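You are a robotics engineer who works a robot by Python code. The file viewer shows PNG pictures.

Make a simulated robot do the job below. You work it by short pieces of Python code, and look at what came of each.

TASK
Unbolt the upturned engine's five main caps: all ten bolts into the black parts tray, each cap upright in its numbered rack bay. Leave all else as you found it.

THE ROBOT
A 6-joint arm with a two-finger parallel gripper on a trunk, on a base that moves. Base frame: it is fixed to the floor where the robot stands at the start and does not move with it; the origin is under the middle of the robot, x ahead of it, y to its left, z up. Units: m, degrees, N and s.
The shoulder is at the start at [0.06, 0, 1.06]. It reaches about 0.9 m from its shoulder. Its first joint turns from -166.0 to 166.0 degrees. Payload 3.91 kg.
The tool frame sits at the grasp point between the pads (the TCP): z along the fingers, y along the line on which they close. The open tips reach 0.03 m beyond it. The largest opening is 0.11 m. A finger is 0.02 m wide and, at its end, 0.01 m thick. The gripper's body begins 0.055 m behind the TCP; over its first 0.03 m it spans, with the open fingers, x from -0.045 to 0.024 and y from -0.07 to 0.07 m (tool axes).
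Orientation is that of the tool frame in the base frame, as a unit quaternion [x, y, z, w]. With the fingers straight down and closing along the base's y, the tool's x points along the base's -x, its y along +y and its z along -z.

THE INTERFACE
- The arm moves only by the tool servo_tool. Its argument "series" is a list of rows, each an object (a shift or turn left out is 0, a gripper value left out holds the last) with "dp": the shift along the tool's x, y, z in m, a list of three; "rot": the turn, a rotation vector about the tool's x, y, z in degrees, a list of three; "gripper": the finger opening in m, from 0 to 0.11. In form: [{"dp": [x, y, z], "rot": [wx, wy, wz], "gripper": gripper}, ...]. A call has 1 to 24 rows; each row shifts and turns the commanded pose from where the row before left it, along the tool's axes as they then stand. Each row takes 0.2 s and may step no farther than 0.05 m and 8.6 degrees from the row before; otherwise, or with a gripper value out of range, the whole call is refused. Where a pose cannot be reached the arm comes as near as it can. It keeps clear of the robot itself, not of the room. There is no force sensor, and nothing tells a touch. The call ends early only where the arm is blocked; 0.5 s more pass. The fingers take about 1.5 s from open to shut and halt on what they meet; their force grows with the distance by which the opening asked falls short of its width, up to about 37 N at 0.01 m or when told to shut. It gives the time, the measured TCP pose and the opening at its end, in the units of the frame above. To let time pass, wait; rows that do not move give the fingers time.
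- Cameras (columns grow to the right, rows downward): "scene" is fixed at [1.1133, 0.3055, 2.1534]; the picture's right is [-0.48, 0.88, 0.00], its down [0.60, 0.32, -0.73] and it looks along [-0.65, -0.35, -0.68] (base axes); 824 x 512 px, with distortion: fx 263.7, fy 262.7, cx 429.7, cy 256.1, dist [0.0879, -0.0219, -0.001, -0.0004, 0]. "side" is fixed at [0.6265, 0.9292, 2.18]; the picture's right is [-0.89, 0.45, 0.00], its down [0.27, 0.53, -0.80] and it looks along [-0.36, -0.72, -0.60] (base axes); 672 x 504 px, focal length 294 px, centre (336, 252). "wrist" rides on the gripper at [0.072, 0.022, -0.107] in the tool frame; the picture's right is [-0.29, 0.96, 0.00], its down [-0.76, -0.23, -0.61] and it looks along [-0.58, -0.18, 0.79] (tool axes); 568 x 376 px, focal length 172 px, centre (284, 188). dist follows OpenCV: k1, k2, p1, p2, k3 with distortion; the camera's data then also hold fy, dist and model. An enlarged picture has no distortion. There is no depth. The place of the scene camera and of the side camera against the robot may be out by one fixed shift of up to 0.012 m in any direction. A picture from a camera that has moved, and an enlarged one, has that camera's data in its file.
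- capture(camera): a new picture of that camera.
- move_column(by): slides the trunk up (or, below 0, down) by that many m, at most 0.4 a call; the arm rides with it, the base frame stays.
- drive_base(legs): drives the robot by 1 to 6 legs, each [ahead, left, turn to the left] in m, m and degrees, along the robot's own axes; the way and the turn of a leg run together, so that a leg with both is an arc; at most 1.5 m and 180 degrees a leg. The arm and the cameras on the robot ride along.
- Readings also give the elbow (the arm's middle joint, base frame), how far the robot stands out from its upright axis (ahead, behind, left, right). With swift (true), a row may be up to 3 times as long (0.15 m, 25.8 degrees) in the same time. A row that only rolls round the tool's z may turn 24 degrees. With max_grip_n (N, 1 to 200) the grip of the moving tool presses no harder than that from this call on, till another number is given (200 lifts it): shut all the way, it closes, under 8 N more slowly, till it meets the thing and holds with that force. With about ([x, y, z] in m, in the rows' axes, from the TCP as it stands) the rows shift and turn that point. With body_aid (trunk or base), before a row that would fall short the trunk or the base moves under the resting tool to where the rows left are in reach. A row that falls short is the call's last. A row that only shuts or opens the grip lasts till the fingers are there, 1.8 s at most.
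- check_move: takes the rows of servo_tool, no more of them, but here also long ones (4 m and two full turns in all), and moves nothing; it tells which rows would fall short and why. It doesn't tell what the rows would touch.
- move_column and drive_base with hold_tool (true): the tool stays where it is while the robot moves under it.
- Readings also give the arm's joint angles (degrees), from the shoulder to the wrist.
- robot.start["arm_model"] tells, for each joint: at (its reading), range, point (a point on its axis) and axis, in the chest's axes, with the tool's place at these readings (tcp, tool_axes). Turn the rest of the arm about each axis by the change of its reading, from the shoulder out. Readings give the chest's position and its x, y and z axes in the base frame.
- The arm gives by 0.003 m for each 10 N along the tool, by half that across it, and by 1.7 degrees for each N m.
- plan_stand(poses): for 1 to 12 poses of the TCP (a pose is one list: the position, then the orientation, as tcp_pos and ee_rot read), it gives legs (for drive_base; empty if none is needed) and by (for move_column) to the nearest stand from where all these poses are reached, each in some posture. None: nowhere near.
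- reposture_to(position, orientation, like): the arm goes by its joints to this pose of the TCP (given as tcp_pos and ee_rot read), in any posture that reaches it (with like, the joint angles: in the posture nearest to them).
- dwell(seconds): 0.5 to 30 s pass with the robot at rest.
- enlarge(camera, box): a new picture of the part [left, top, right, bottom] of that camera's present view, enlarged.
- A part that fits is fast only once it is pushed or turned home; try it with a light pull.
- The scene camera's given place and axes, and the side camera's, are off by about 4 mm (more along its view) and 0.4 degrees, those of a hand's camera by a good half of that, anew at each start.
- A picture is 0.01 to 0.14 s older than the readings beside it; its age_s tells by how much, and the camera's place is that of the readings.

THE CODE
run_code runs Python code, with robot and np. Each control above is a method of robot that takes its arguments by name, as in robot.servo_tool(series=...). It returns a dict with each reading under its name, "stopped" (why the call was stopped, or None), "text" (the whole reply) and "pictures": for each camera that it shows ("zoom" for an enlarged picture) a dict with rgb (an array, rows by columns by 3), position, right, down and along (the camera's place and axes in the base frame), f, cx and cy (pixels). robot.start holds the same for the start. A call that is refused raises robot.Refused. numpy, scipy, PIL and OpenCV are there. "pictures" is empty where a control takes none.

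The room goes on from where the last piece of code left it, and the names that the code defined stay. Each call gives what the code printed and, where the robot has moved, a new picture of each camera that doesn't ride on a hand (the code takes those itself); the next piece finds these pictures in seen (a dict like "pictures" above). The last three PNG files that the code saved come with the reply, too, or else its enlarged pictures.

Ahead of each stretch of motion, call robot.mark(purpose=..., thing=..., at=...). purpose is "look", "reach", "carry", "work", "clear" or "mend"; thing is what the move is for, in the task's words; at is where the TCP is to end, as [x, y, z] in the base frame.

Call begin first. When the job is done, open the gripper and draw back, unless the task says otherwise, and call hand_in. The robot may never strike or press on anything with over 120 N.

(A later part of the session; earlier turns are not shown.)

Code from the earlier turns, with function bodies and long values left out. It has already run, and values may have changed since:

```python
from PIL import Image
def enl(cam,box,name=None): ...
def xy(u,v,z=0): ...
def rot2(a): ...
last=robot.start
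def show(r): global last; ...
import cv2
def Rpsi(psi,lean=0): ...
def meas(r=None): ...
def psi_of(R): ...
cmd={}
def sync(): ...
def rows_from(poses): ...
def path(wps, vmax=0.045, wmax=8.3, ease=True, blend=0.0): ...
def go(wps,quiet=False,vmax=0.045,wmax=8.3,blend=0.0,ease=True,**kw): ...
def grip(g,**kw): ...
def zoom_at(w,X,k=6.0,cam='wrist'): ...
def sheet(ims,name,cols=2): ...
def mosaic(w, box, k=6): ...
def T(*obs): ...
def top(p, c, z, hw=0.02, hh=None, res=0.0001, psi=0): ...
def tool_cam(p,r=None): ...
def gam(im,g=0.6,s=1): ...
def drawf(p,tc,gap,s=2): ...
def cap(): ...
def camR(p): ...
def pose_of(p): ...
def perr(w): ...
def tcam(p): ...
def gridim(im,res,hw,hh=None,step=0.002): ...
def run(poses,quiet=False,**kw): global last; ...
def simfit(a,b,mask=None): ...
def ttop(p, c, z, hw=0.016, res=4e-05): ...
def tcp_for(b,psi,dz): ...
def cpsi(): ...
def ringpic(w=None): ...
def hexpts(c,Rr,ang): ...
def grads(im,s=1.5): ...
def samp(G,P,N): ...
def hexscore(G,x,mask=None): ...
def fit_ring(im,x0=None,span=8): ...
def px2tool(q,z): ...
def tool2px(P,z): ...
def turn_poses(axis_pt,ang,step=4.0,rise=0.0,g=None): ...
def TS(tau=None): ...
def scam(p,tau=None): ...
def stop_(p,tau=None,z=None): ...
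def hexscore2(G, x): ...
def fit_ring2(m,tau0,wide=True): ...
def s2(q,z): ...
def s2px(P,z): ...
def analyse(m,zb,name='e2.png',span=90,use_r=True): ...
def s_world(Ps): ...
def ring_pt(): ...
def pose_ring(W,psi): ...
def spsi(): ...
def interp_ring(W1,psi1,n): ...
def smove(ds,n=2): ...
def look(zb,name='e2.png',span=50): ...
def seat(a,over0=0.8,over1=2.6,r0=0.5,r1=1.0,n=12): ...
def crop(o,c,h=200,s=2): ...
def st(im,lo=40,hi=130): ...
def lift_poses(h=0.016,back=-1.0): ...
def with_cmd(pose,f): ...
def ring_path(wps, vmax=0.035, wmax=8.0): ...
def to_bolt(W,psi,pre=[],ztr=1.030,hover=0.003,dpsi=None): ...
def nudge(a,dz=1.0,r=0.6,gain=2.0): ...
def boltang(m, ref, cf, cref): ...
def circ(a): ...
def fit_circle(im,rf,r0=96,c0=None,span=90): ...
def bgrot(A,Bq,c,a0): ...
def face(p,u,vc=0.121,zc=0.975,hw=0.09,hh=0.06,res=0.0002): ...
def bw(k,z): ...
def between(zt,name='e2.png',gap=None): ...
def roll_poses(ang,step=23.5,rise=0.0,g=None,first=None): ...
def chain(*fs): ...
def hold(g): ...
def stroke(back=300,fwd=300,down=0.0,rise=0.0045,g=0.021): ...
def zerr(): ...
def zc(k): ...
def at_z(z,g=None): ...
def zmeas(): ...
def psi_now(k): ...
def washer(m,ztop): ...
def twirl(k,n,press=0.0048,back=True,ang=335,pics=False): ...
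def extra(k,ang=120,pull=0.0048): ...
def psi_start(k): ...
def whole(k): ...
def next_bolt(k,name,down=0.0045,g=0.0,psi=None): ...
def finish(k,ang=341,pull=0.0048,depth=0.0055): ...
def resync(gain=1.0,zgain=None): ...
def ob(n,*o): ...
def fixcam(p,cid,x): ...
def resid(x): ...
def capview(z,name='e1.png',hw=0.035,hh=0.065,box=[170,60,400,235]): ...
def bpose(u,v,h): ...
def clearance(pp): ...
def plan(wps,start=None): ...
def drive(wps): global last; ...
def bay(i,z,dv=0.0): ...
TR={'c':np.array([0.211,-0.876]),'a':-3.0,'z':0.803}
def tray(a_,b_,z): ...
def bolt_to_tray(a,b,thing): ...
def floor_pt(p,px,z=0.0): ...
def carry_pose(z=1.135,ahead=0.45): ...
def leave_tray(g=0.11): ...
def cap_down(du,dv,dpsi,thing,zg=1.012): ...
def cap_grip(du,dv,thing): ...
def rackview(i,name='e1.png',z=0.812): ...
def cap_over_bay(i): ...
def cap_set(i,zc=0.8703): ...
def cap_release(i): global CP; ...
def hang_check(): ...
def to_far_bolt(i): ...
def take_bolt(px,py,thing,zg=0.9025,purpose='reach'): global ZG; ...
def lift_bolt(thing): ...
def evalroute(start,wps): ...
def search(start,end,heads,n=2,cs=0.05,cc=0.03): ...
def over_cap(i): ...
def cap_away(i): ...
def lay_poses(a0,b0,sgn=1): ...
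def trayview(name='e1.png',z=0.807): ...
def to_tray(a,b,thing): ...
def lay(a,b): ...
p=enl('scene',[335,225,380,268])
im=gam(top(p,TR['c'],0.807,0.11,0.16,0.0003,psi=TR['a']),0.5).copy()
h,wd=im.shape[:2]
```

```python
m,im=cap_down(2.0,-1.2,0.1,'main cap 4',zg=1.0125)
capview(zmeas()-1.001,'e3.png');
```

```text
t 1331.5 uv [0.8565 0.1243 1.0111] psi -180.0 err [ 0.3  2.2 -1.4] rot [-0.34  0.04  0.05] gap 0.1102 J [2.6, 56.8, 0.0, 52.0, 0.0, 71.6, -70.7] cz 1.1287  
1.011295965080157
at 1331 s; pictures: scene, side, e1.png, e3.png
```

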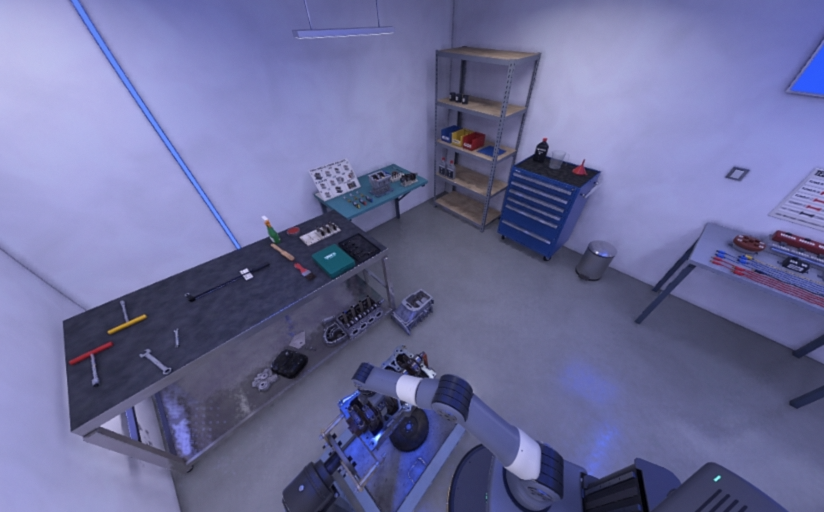

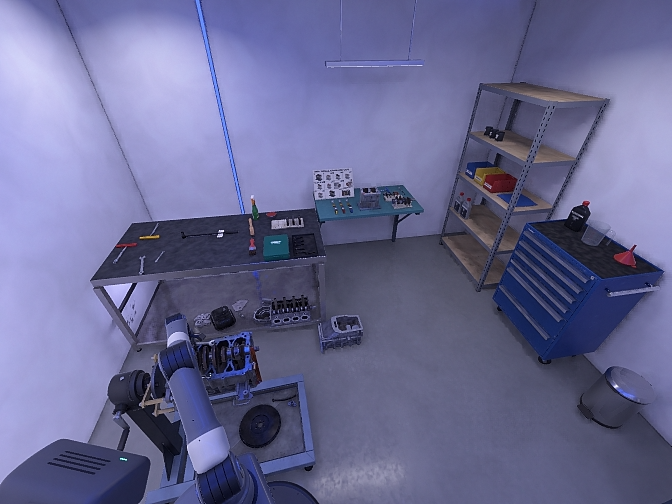

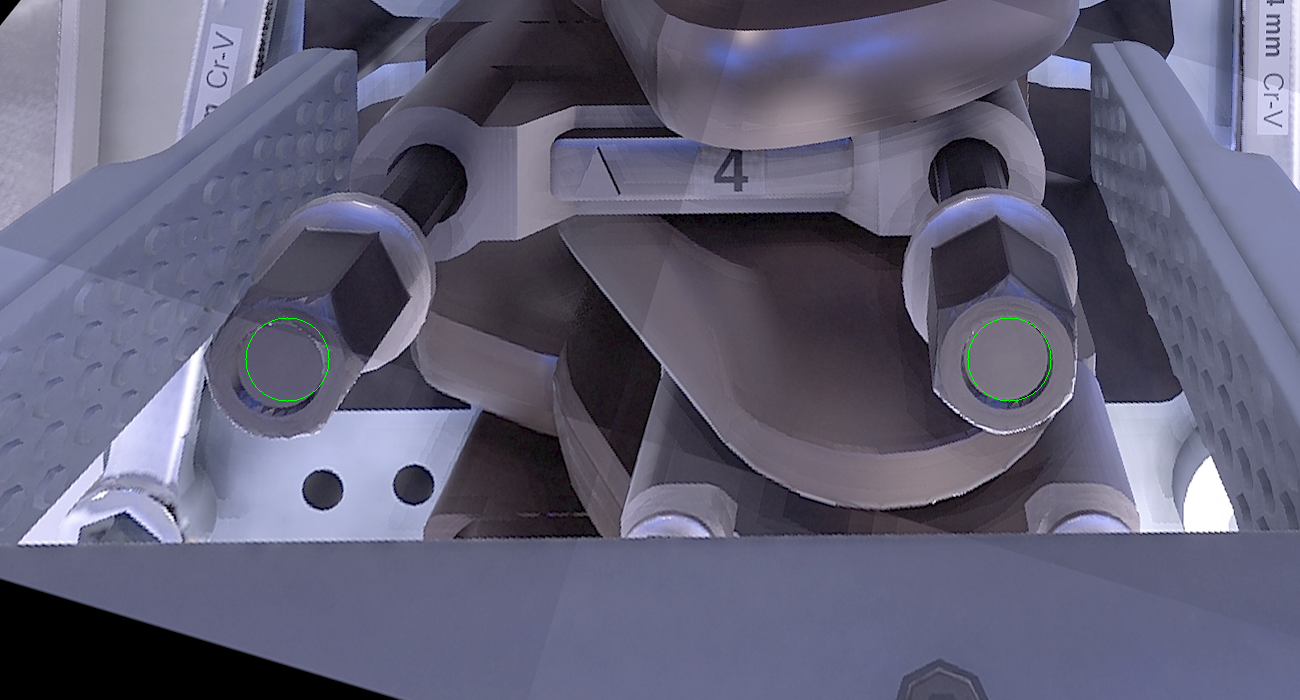

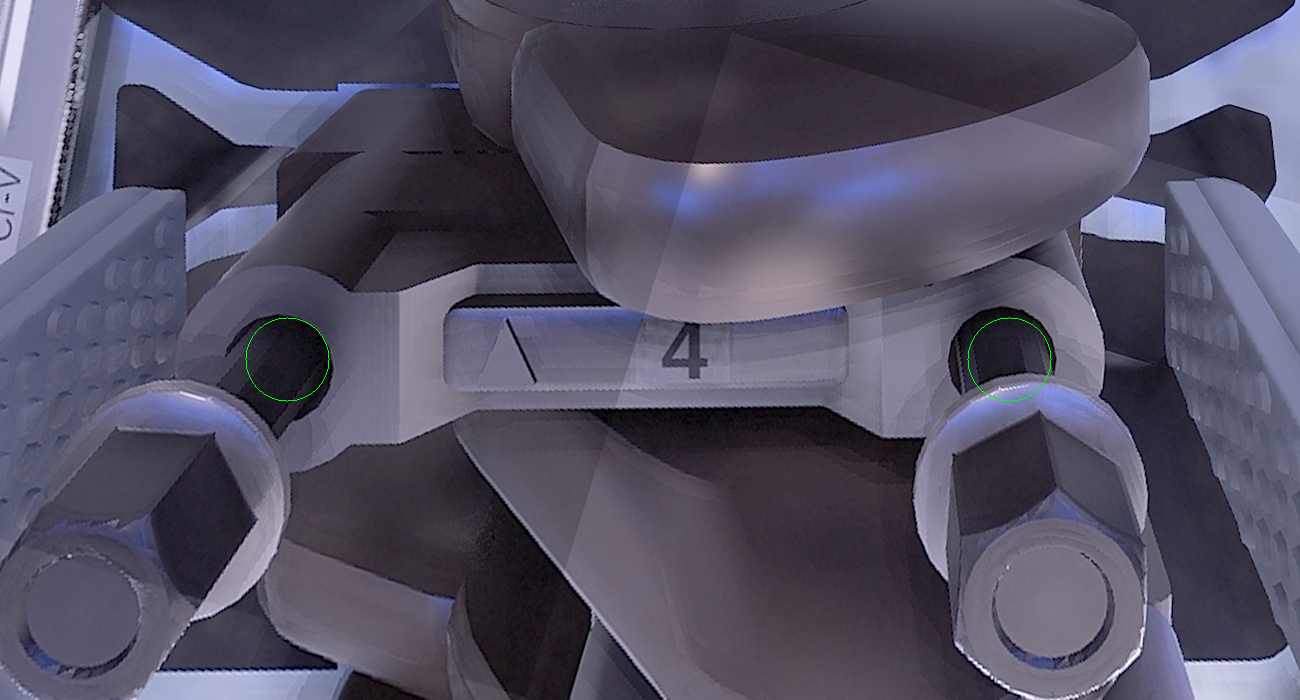

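```python
cap_grip(0.3,-0.6,'main cap 4')
```

```text
t 1332.9 uv [0.856  0.1232 1.0125] psi -180.0 err [-0.5  1.8  0. ] rot [-0.31  0.27  0.05] gap 0.0946 J [2.6, 56.7, 0.0, 52.0, -0.2, 71.6, -70.6] cz 1.1287  
t 1334.8 uv [0.8572 0.1223 1.0438] psi -179.8 err [ 0.6  0.8 -0.7] rot [-0.07  0.35 -0.06] gap 0.0946 J [2.5, 54.7, 0.0, 50.1, -0.3, 75.3, -70.5] cz 1.1287
at 1335 s; pictures: scene, side, e1.png, e2.png
```

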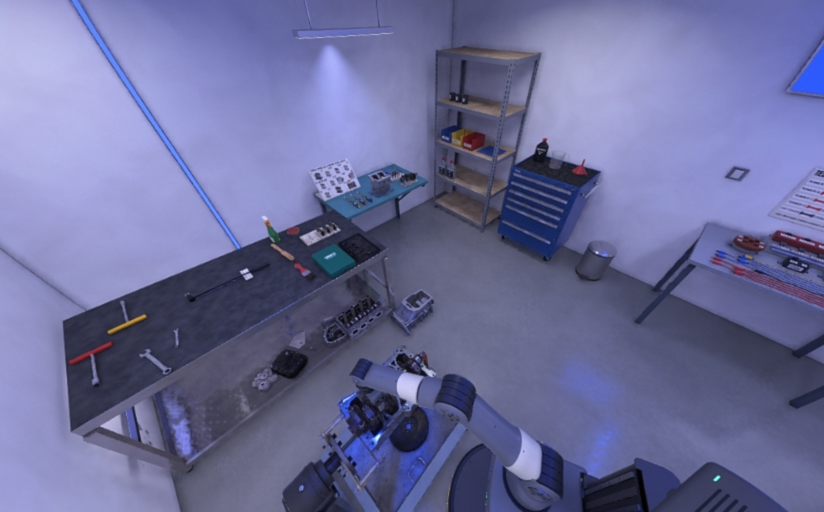

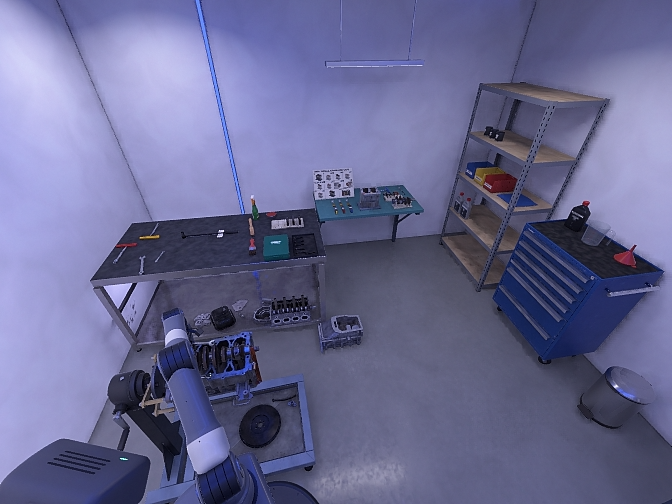

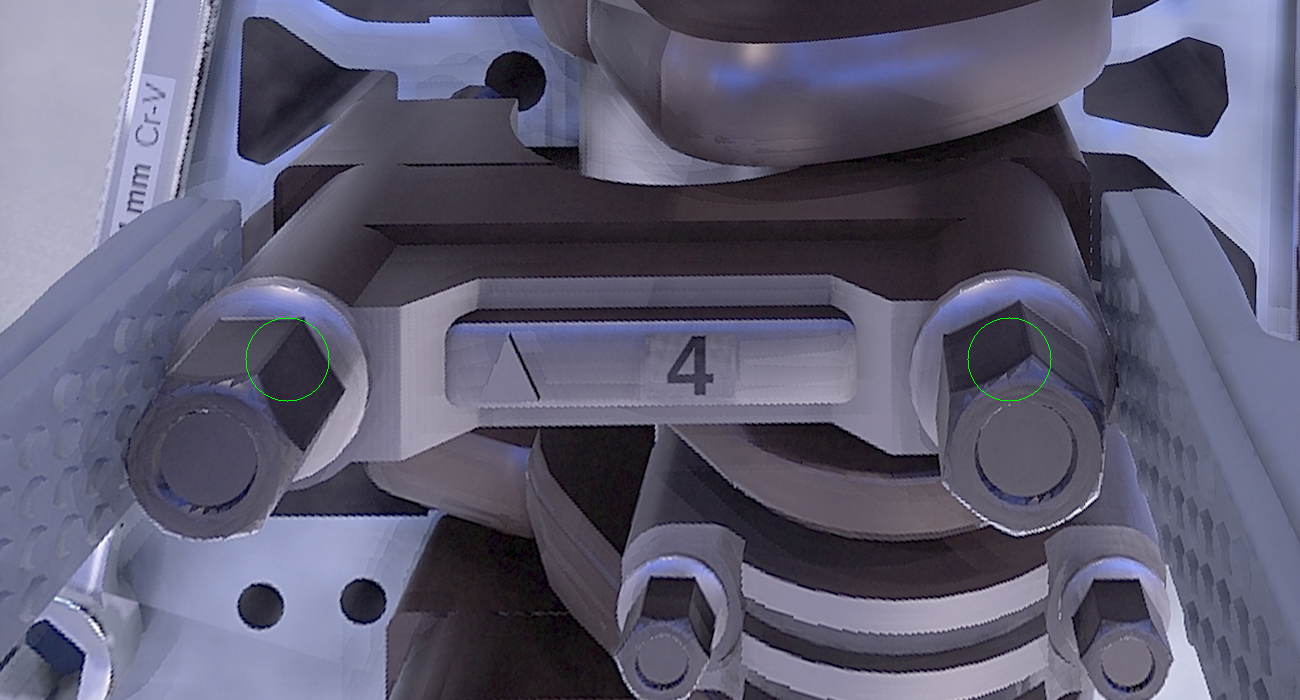

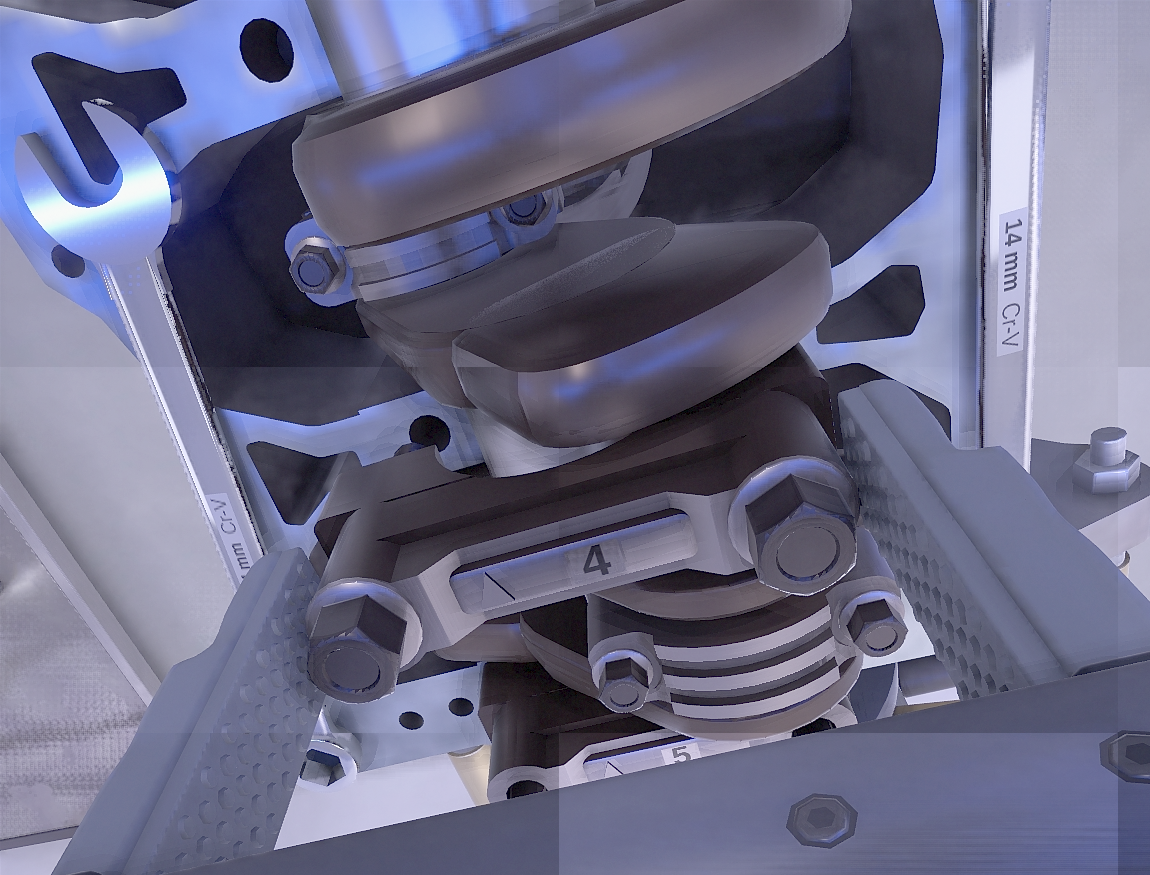

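```python
cap_away(4)
drive([(0.15,0.75,-62),(-0.63,-0.49,-40)])
drive([(-0.285,-1.14,-10)])
m,im=capview(0.0115,'e2.png')
w=cap();Image.fromarray(cv2.resize(gam(w['rgb'],0.6),None,fx=2,fy=2,interpolation=cv2.INTER_CUBIC)).save('e3.png')
```

```text
t 1339.2 uv [0.8445 0.2308 1.1436] psi 111.8 err [ 1.8  0.2 -1.4] rot [-0.27  0.39  0.11] gap 0.0946 J [-0.1, 32.6, 0.0, 70.1, 0.2, 77.7, 0.2] cz 1.1287  
[[-0.214, -0.438, 6.1], [0.476, -1.395, 22.0]] {'stand': np.float64(0.063), 'casting': np.float64(0.073), 'bench': np.float64(0.429)}
t 1392.1 base uv [-0.6674 -0.4802] head -41.5 tcp [-0.2546 -0.8442  1.1443] gap 0.0946  
[[0.639, -0.434, 31.5]] {'stand': np.float64(0.767), 'casting': np.float64(0.057), 'bench': np.float64(0.04)}
t 1396.5 base uv [-0.2884 -1.1537] head -10.7 tcp [ 0.254  -1.2546  1.1448] gap 0.0946
at 1397 s; pictures: scene, side, e1.png, e2.png, e3.png
```

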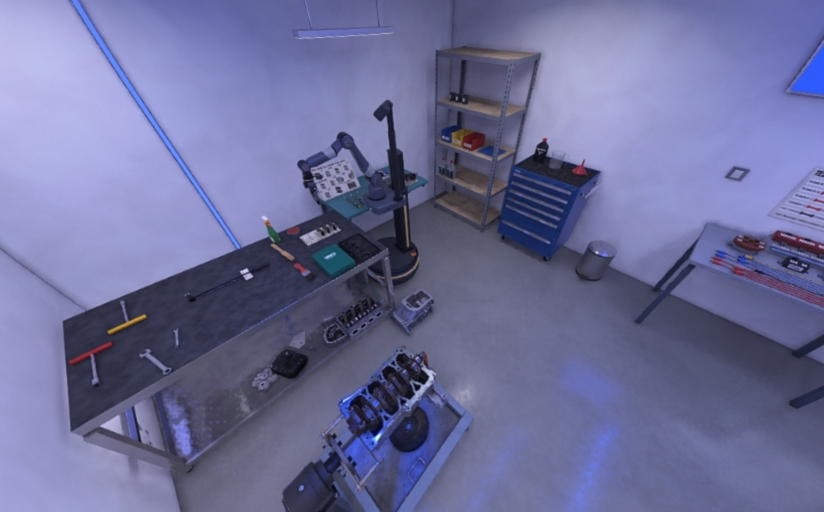

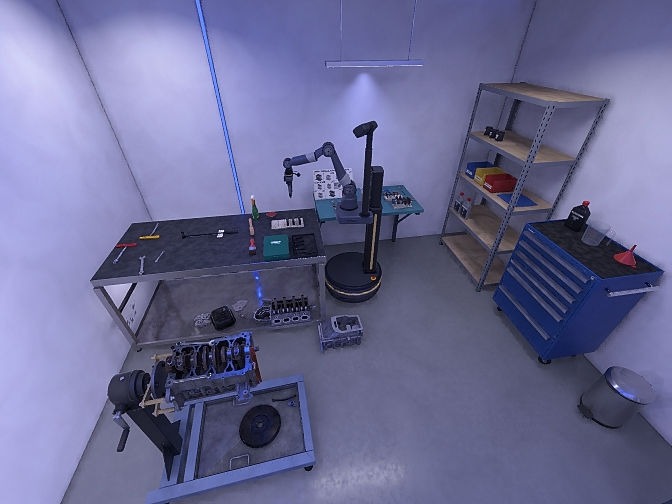

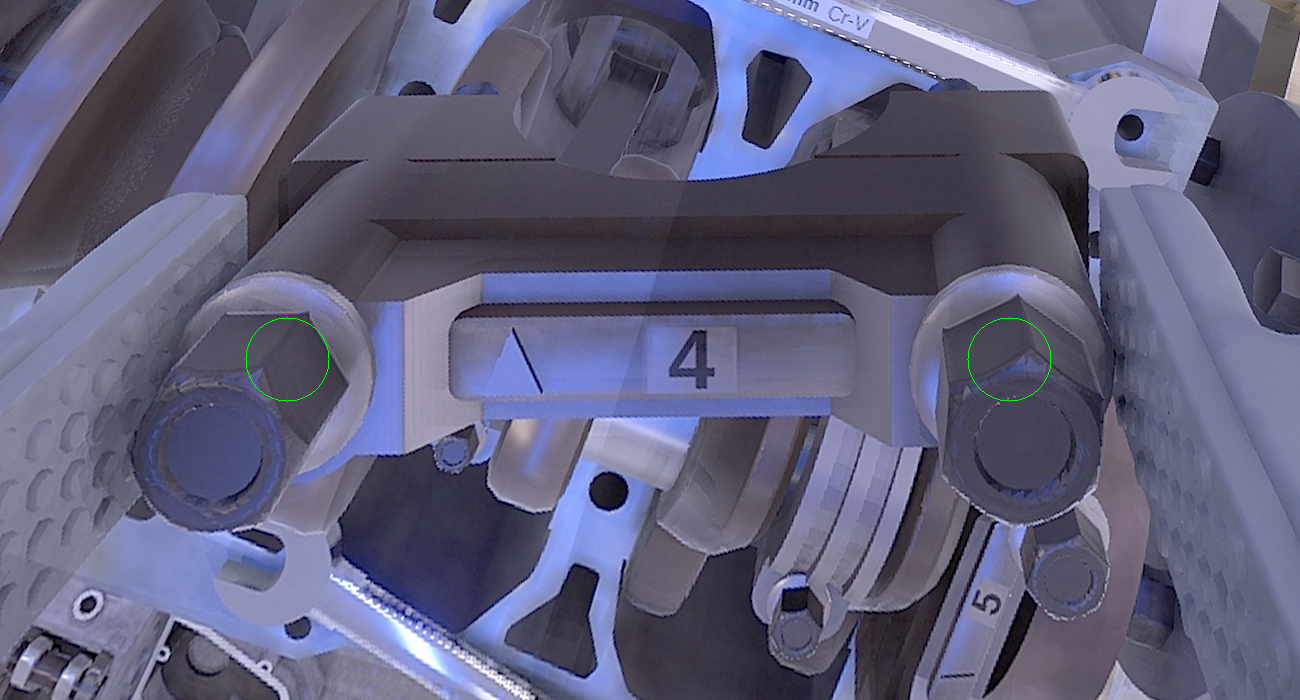

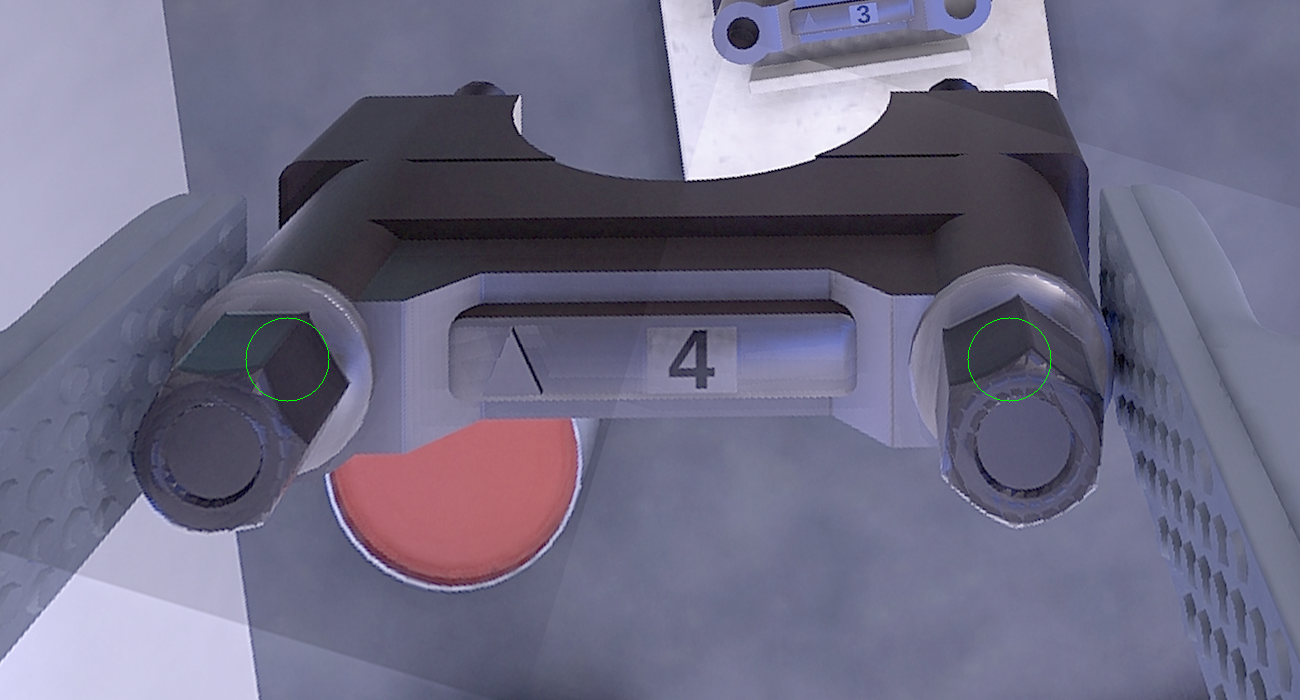

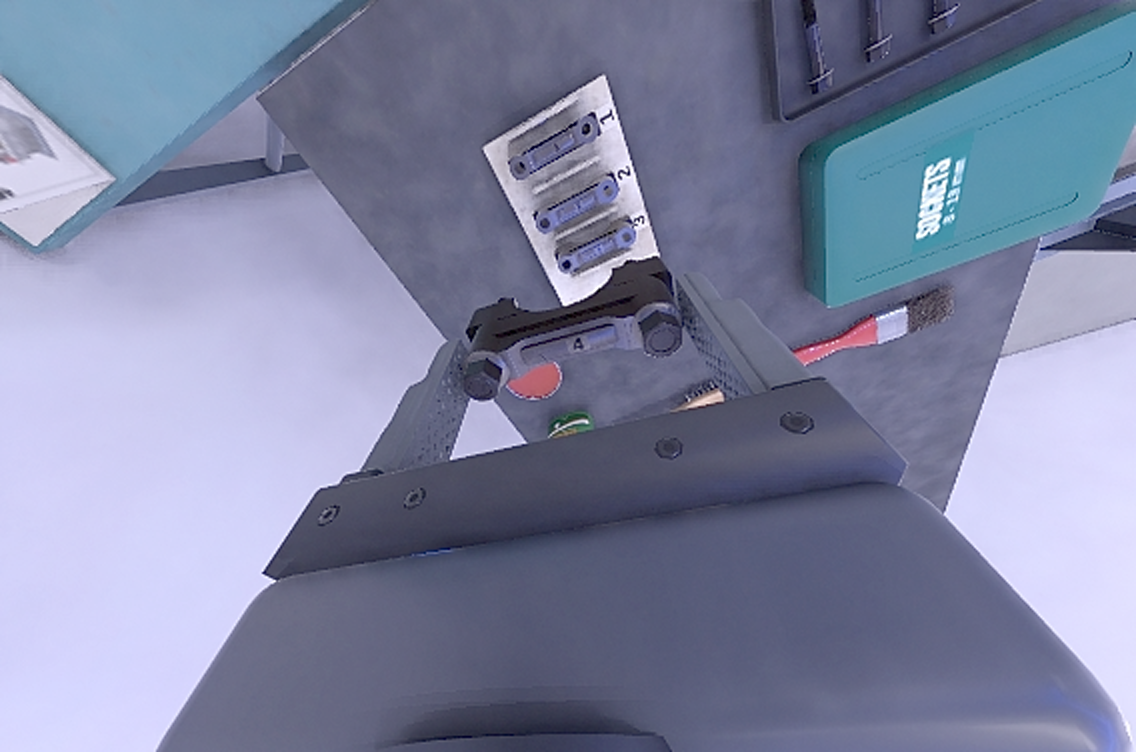

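```python
cap_over_bay(4)
```

```text
t 1398.8 uv [ 0.3649 -1.2499  0.9167] psi 177.0 err [-0.2  2.1 -1.3] rot [-0.39  0.52  0.07] gap 0.0946 J [-2.4, 65.6, 0.0, 52.7, 0.4, 62.1, -5.6] cz 1.1291
at 1399 s; pictures: scene, side, e1.png, e2.png
```

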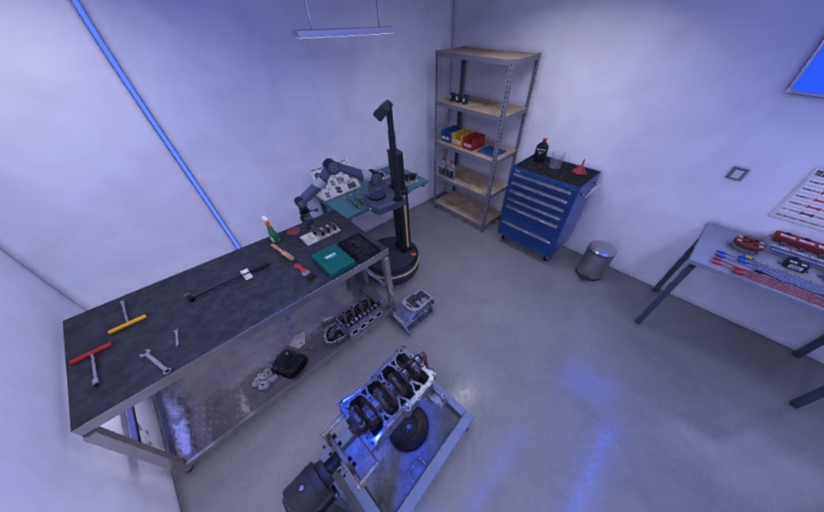

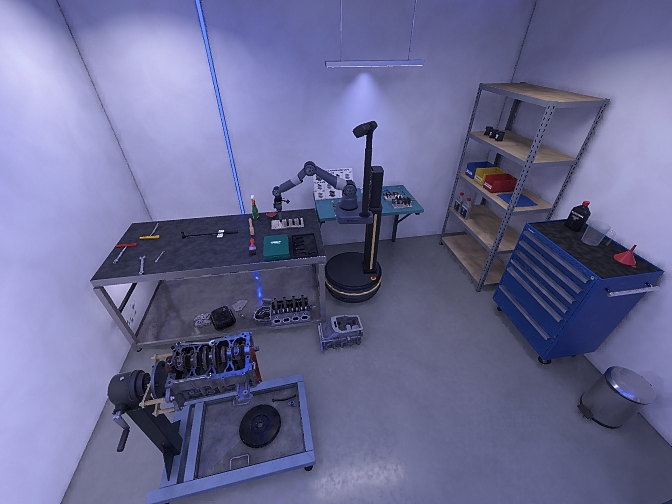

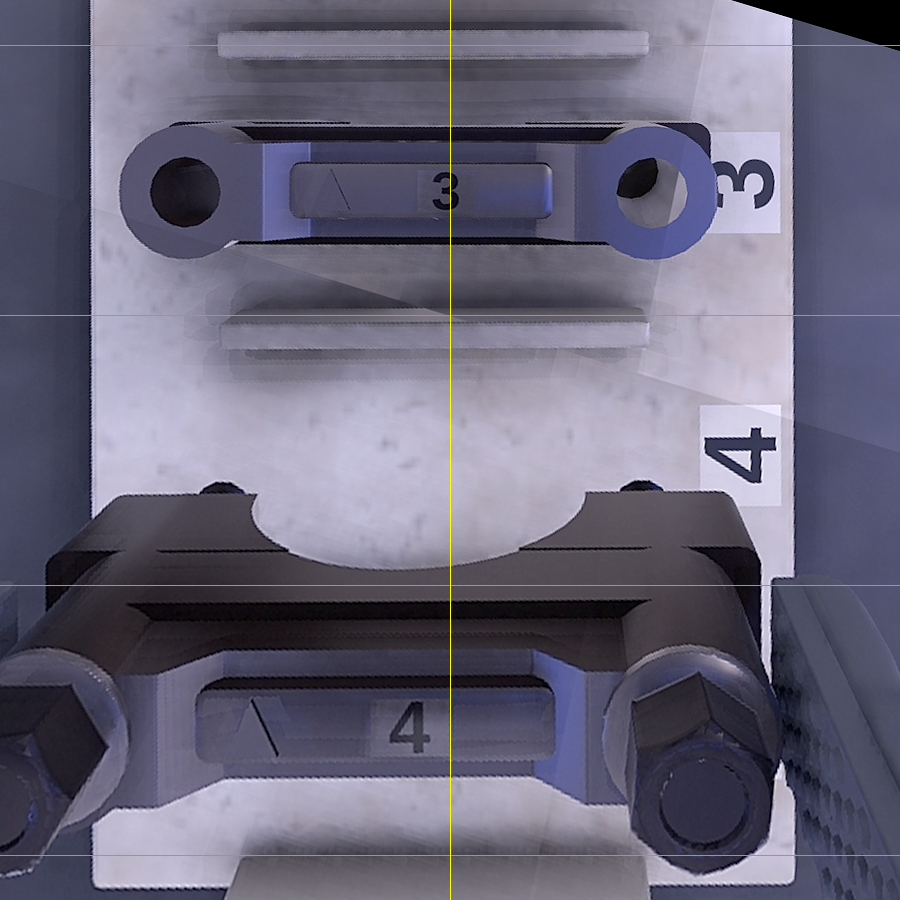

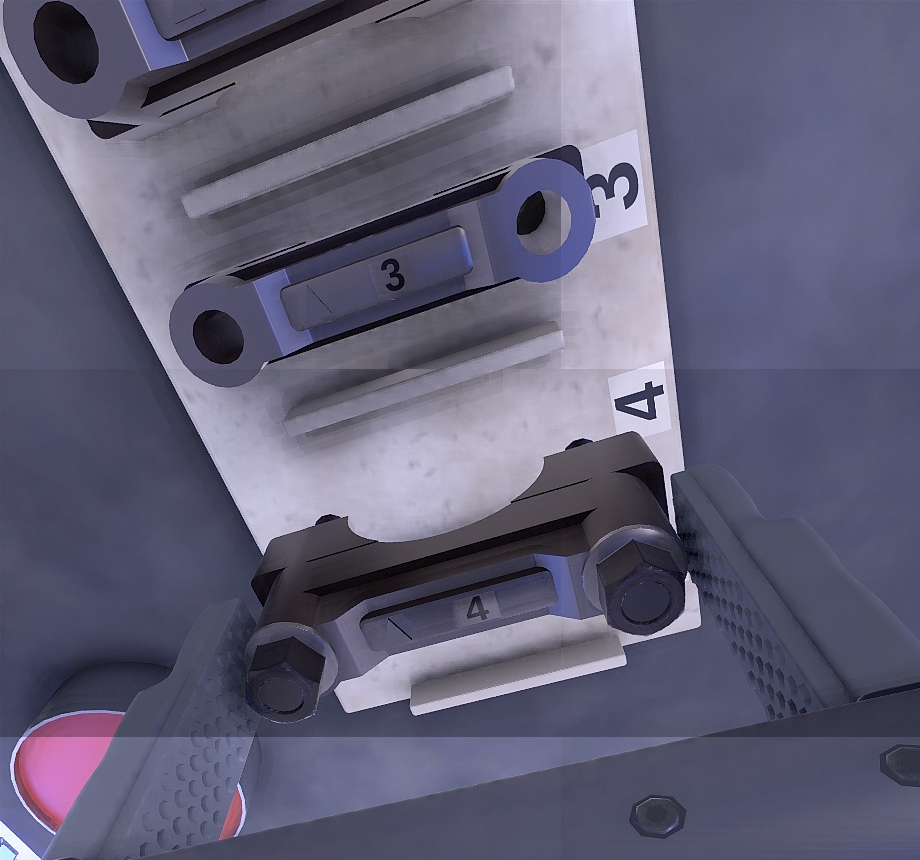

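```python
cap_set(4,0.8698)
```

```text
t 1400.8 uv [ 0.3623 -1.2527  0.8719] psi 177.0 err [-2.8 -0.7  2.1] rot [-0.39  0.52  0.07] gap 0.0946 J [-2.2, 70.0, 0.0, 52.3, 0.4, 58.2, -5.9] cz 1.1291  
z 0.8711311214612629
at 1401 s; pictures: scene, side, e1.png, e2.png
```

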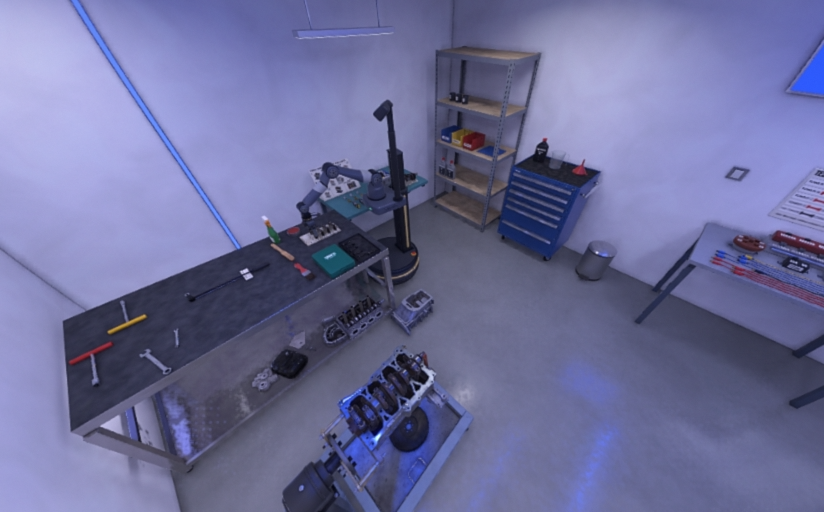

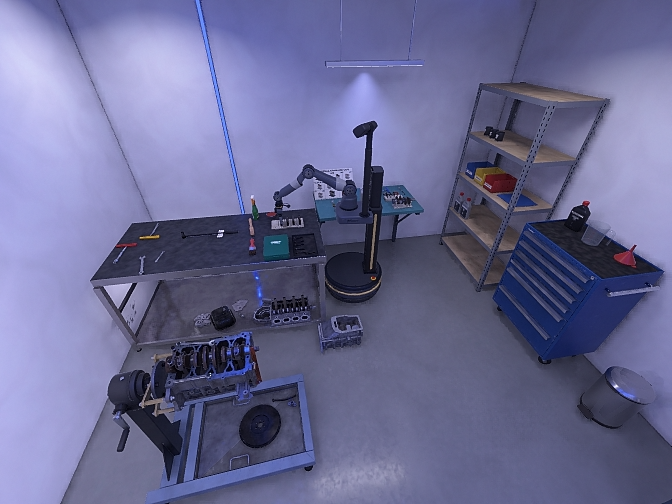

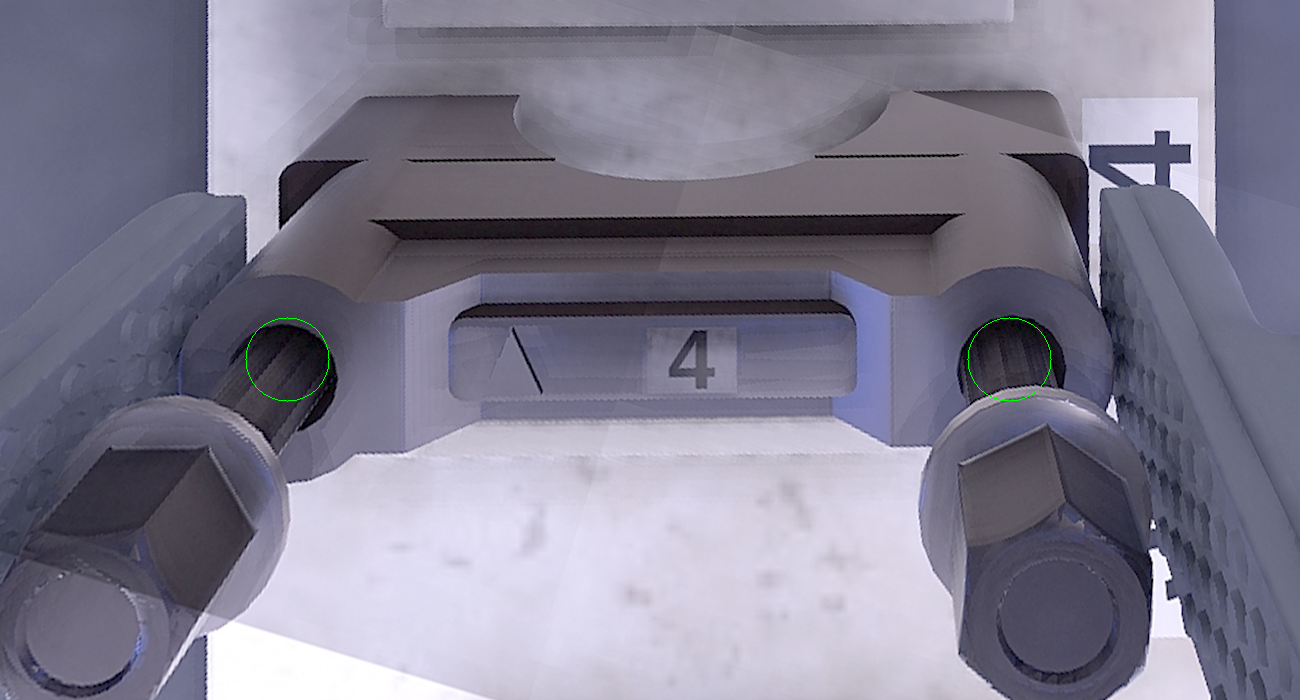

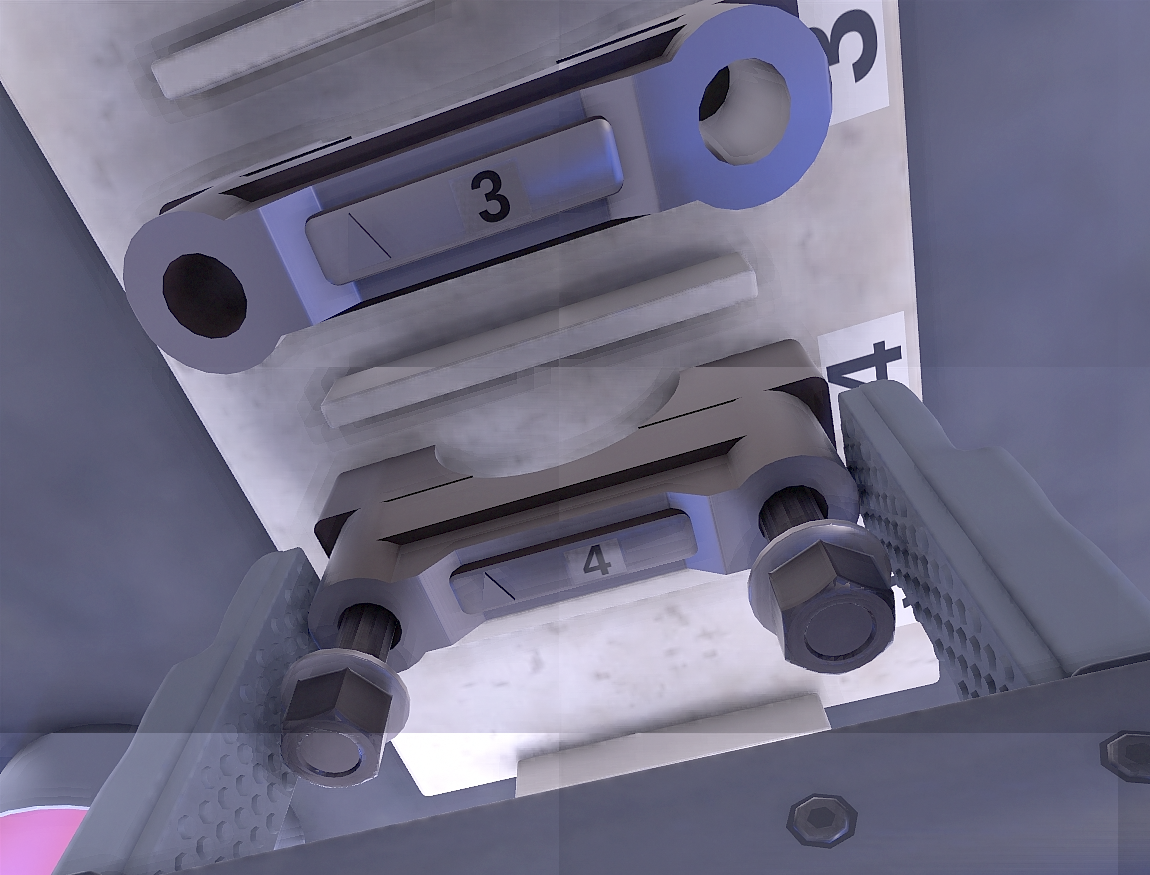

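```python
cap_release(4)
enl('scene',[305,205,385,270],'e3.png')
```

```text
[ 0.3624 -1.2526  0.8711]
t 1404.7 uv [ 0.3639 -1.2155  0.9341] psi 177.2 err [-3.   0.4  2.1] rot [-0.13  0.71 -0.06] gap 0.0345 J [-5.6, 63.3, 0.0, 53.8, 0.2, 63.3, -2.3] cz 1.1291
at 1405 s; pictures: scene, side, e1.png, e3.png
```

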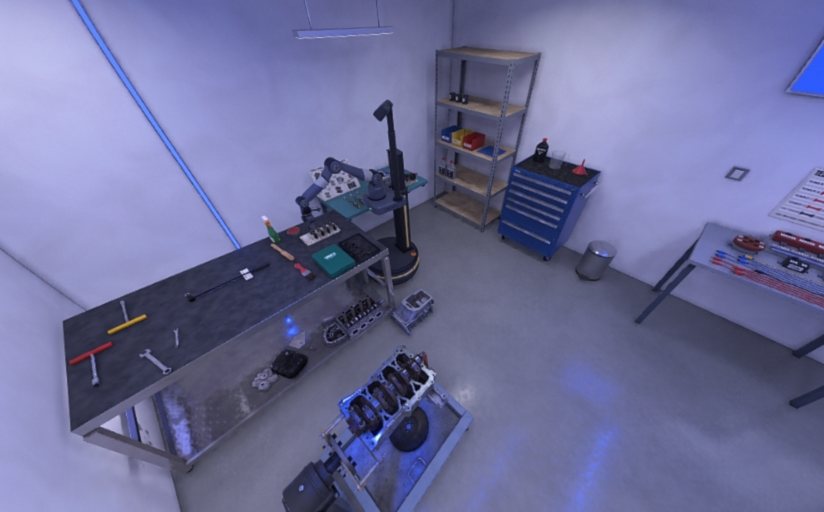

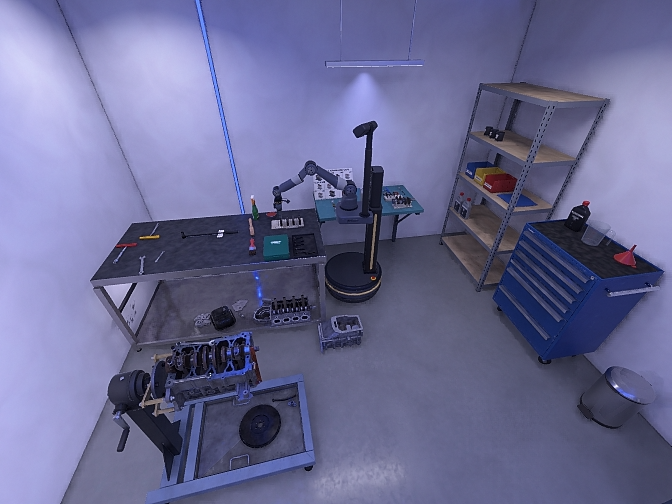

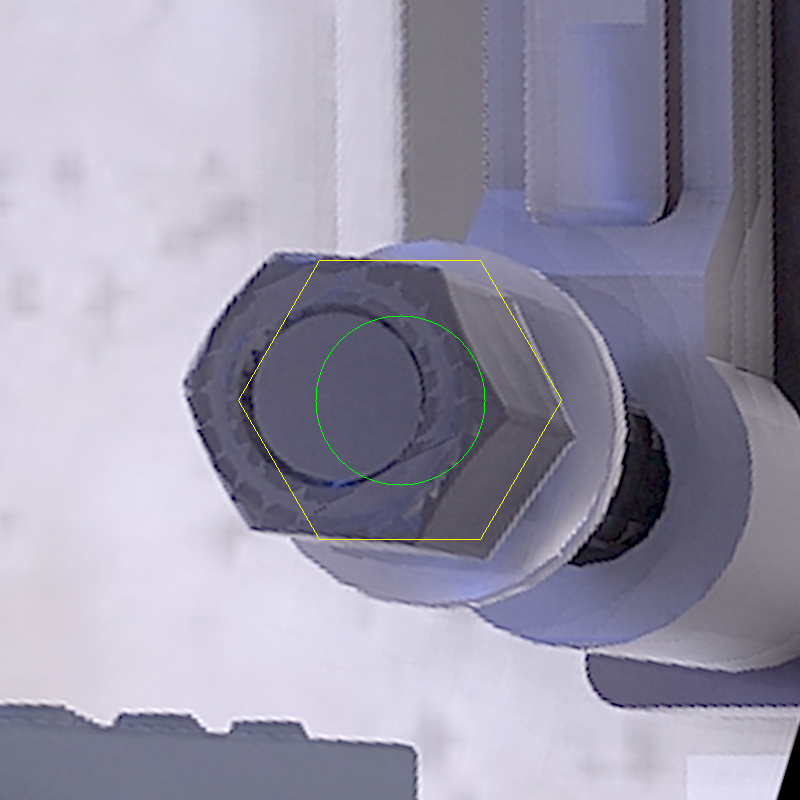

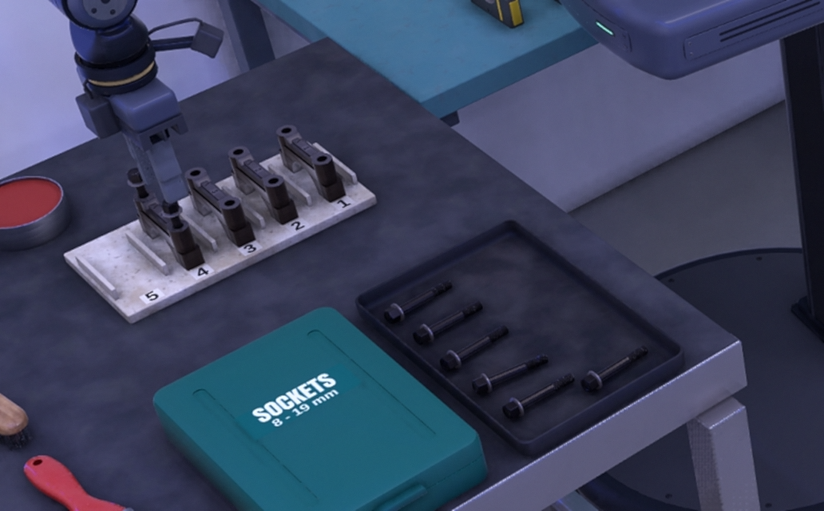

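```python
take_bolt(337,396,'first bolt of cap 4',zg=0.903);lift_bolt('first bolt of cap 4');hang_check()
```

```text
t 1407.6 uv [ 0.3664 -1.2187  0.9014] psi 177.0 err [-0.1 -3.1 -1.6] rot [-0.39  0.52  0.05] gap 0.0179 J [-5.5, 66.7, 0.0, 53.0, 0.4, 60.8, -2.6] cz 1.1291  
ZG 0.9021253918048973
t 1410.0 uv [ 0.3683 -1.2156  0.9677] psi 177.1 err [ 1.7  0.  -0.3] rot [-0.37  0.63  0.05] gap 0.0179 J [-5.7, 60.8, 0.0, 52.4, 0.4, 67.3, -2.3] cz 1.1291
at 1410 s; pictures: scene, side, e1.png, e2.png, e3.png
```

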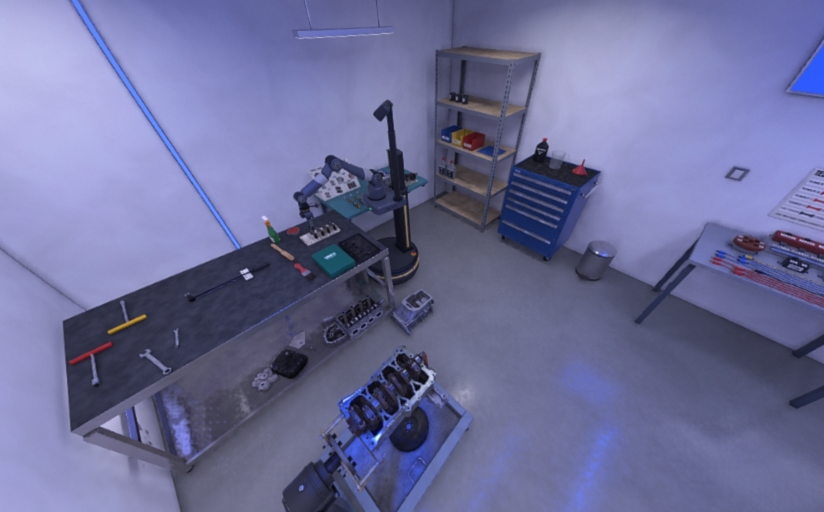

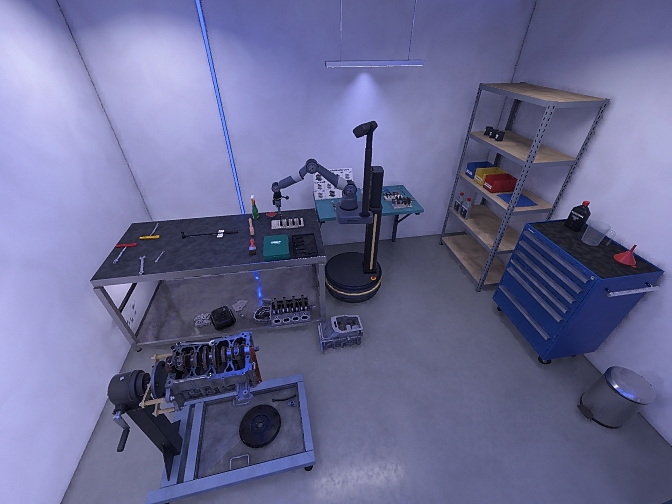

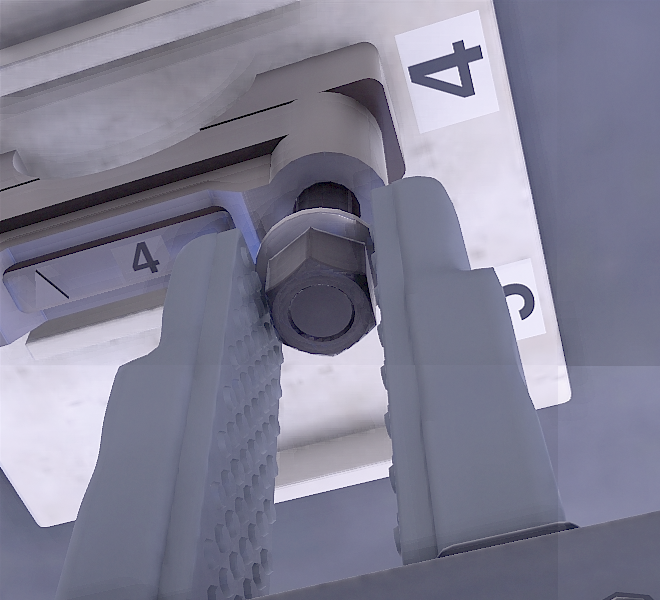

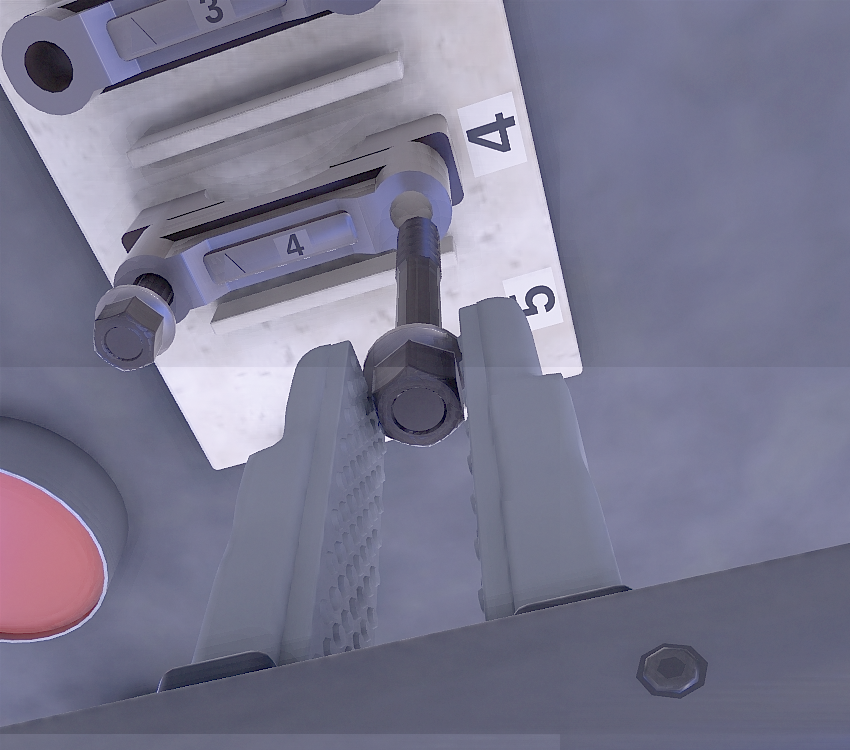

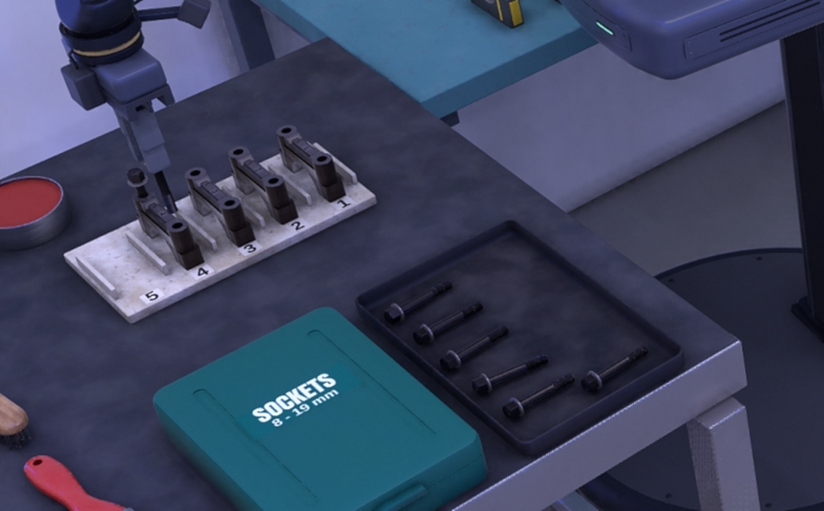

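```python
to_tray(-0.078,0.06,'first bolt of cap 4');lay(-0.078,0.06)
```

```text
t 1413.3 uv [ 0.1359 -0.814   0.9149] psi 176.9 err [-0.3 -2.   2.9] rot [-0.37  0.63  0.08] gap 0.0179 J [-54.2, 54.0, 0.0, 78.1, 0.9, 47.9, 45.8] cz 1.1291  
[-0.3 -1.7  2.8]
t 1415.5 uv [ 0.2071 -0.8147  0.8382] psi 177.2 err [0.6 1.  3. ] rot [-0.39  0.52 -0.16] gap 0.0179 J [-49.1, 68.7, 0.0, 63.0, 1.0, 48.4, 40.6] cz 1.1292
at 1415 s; pictures: scene, side, e2.png
```

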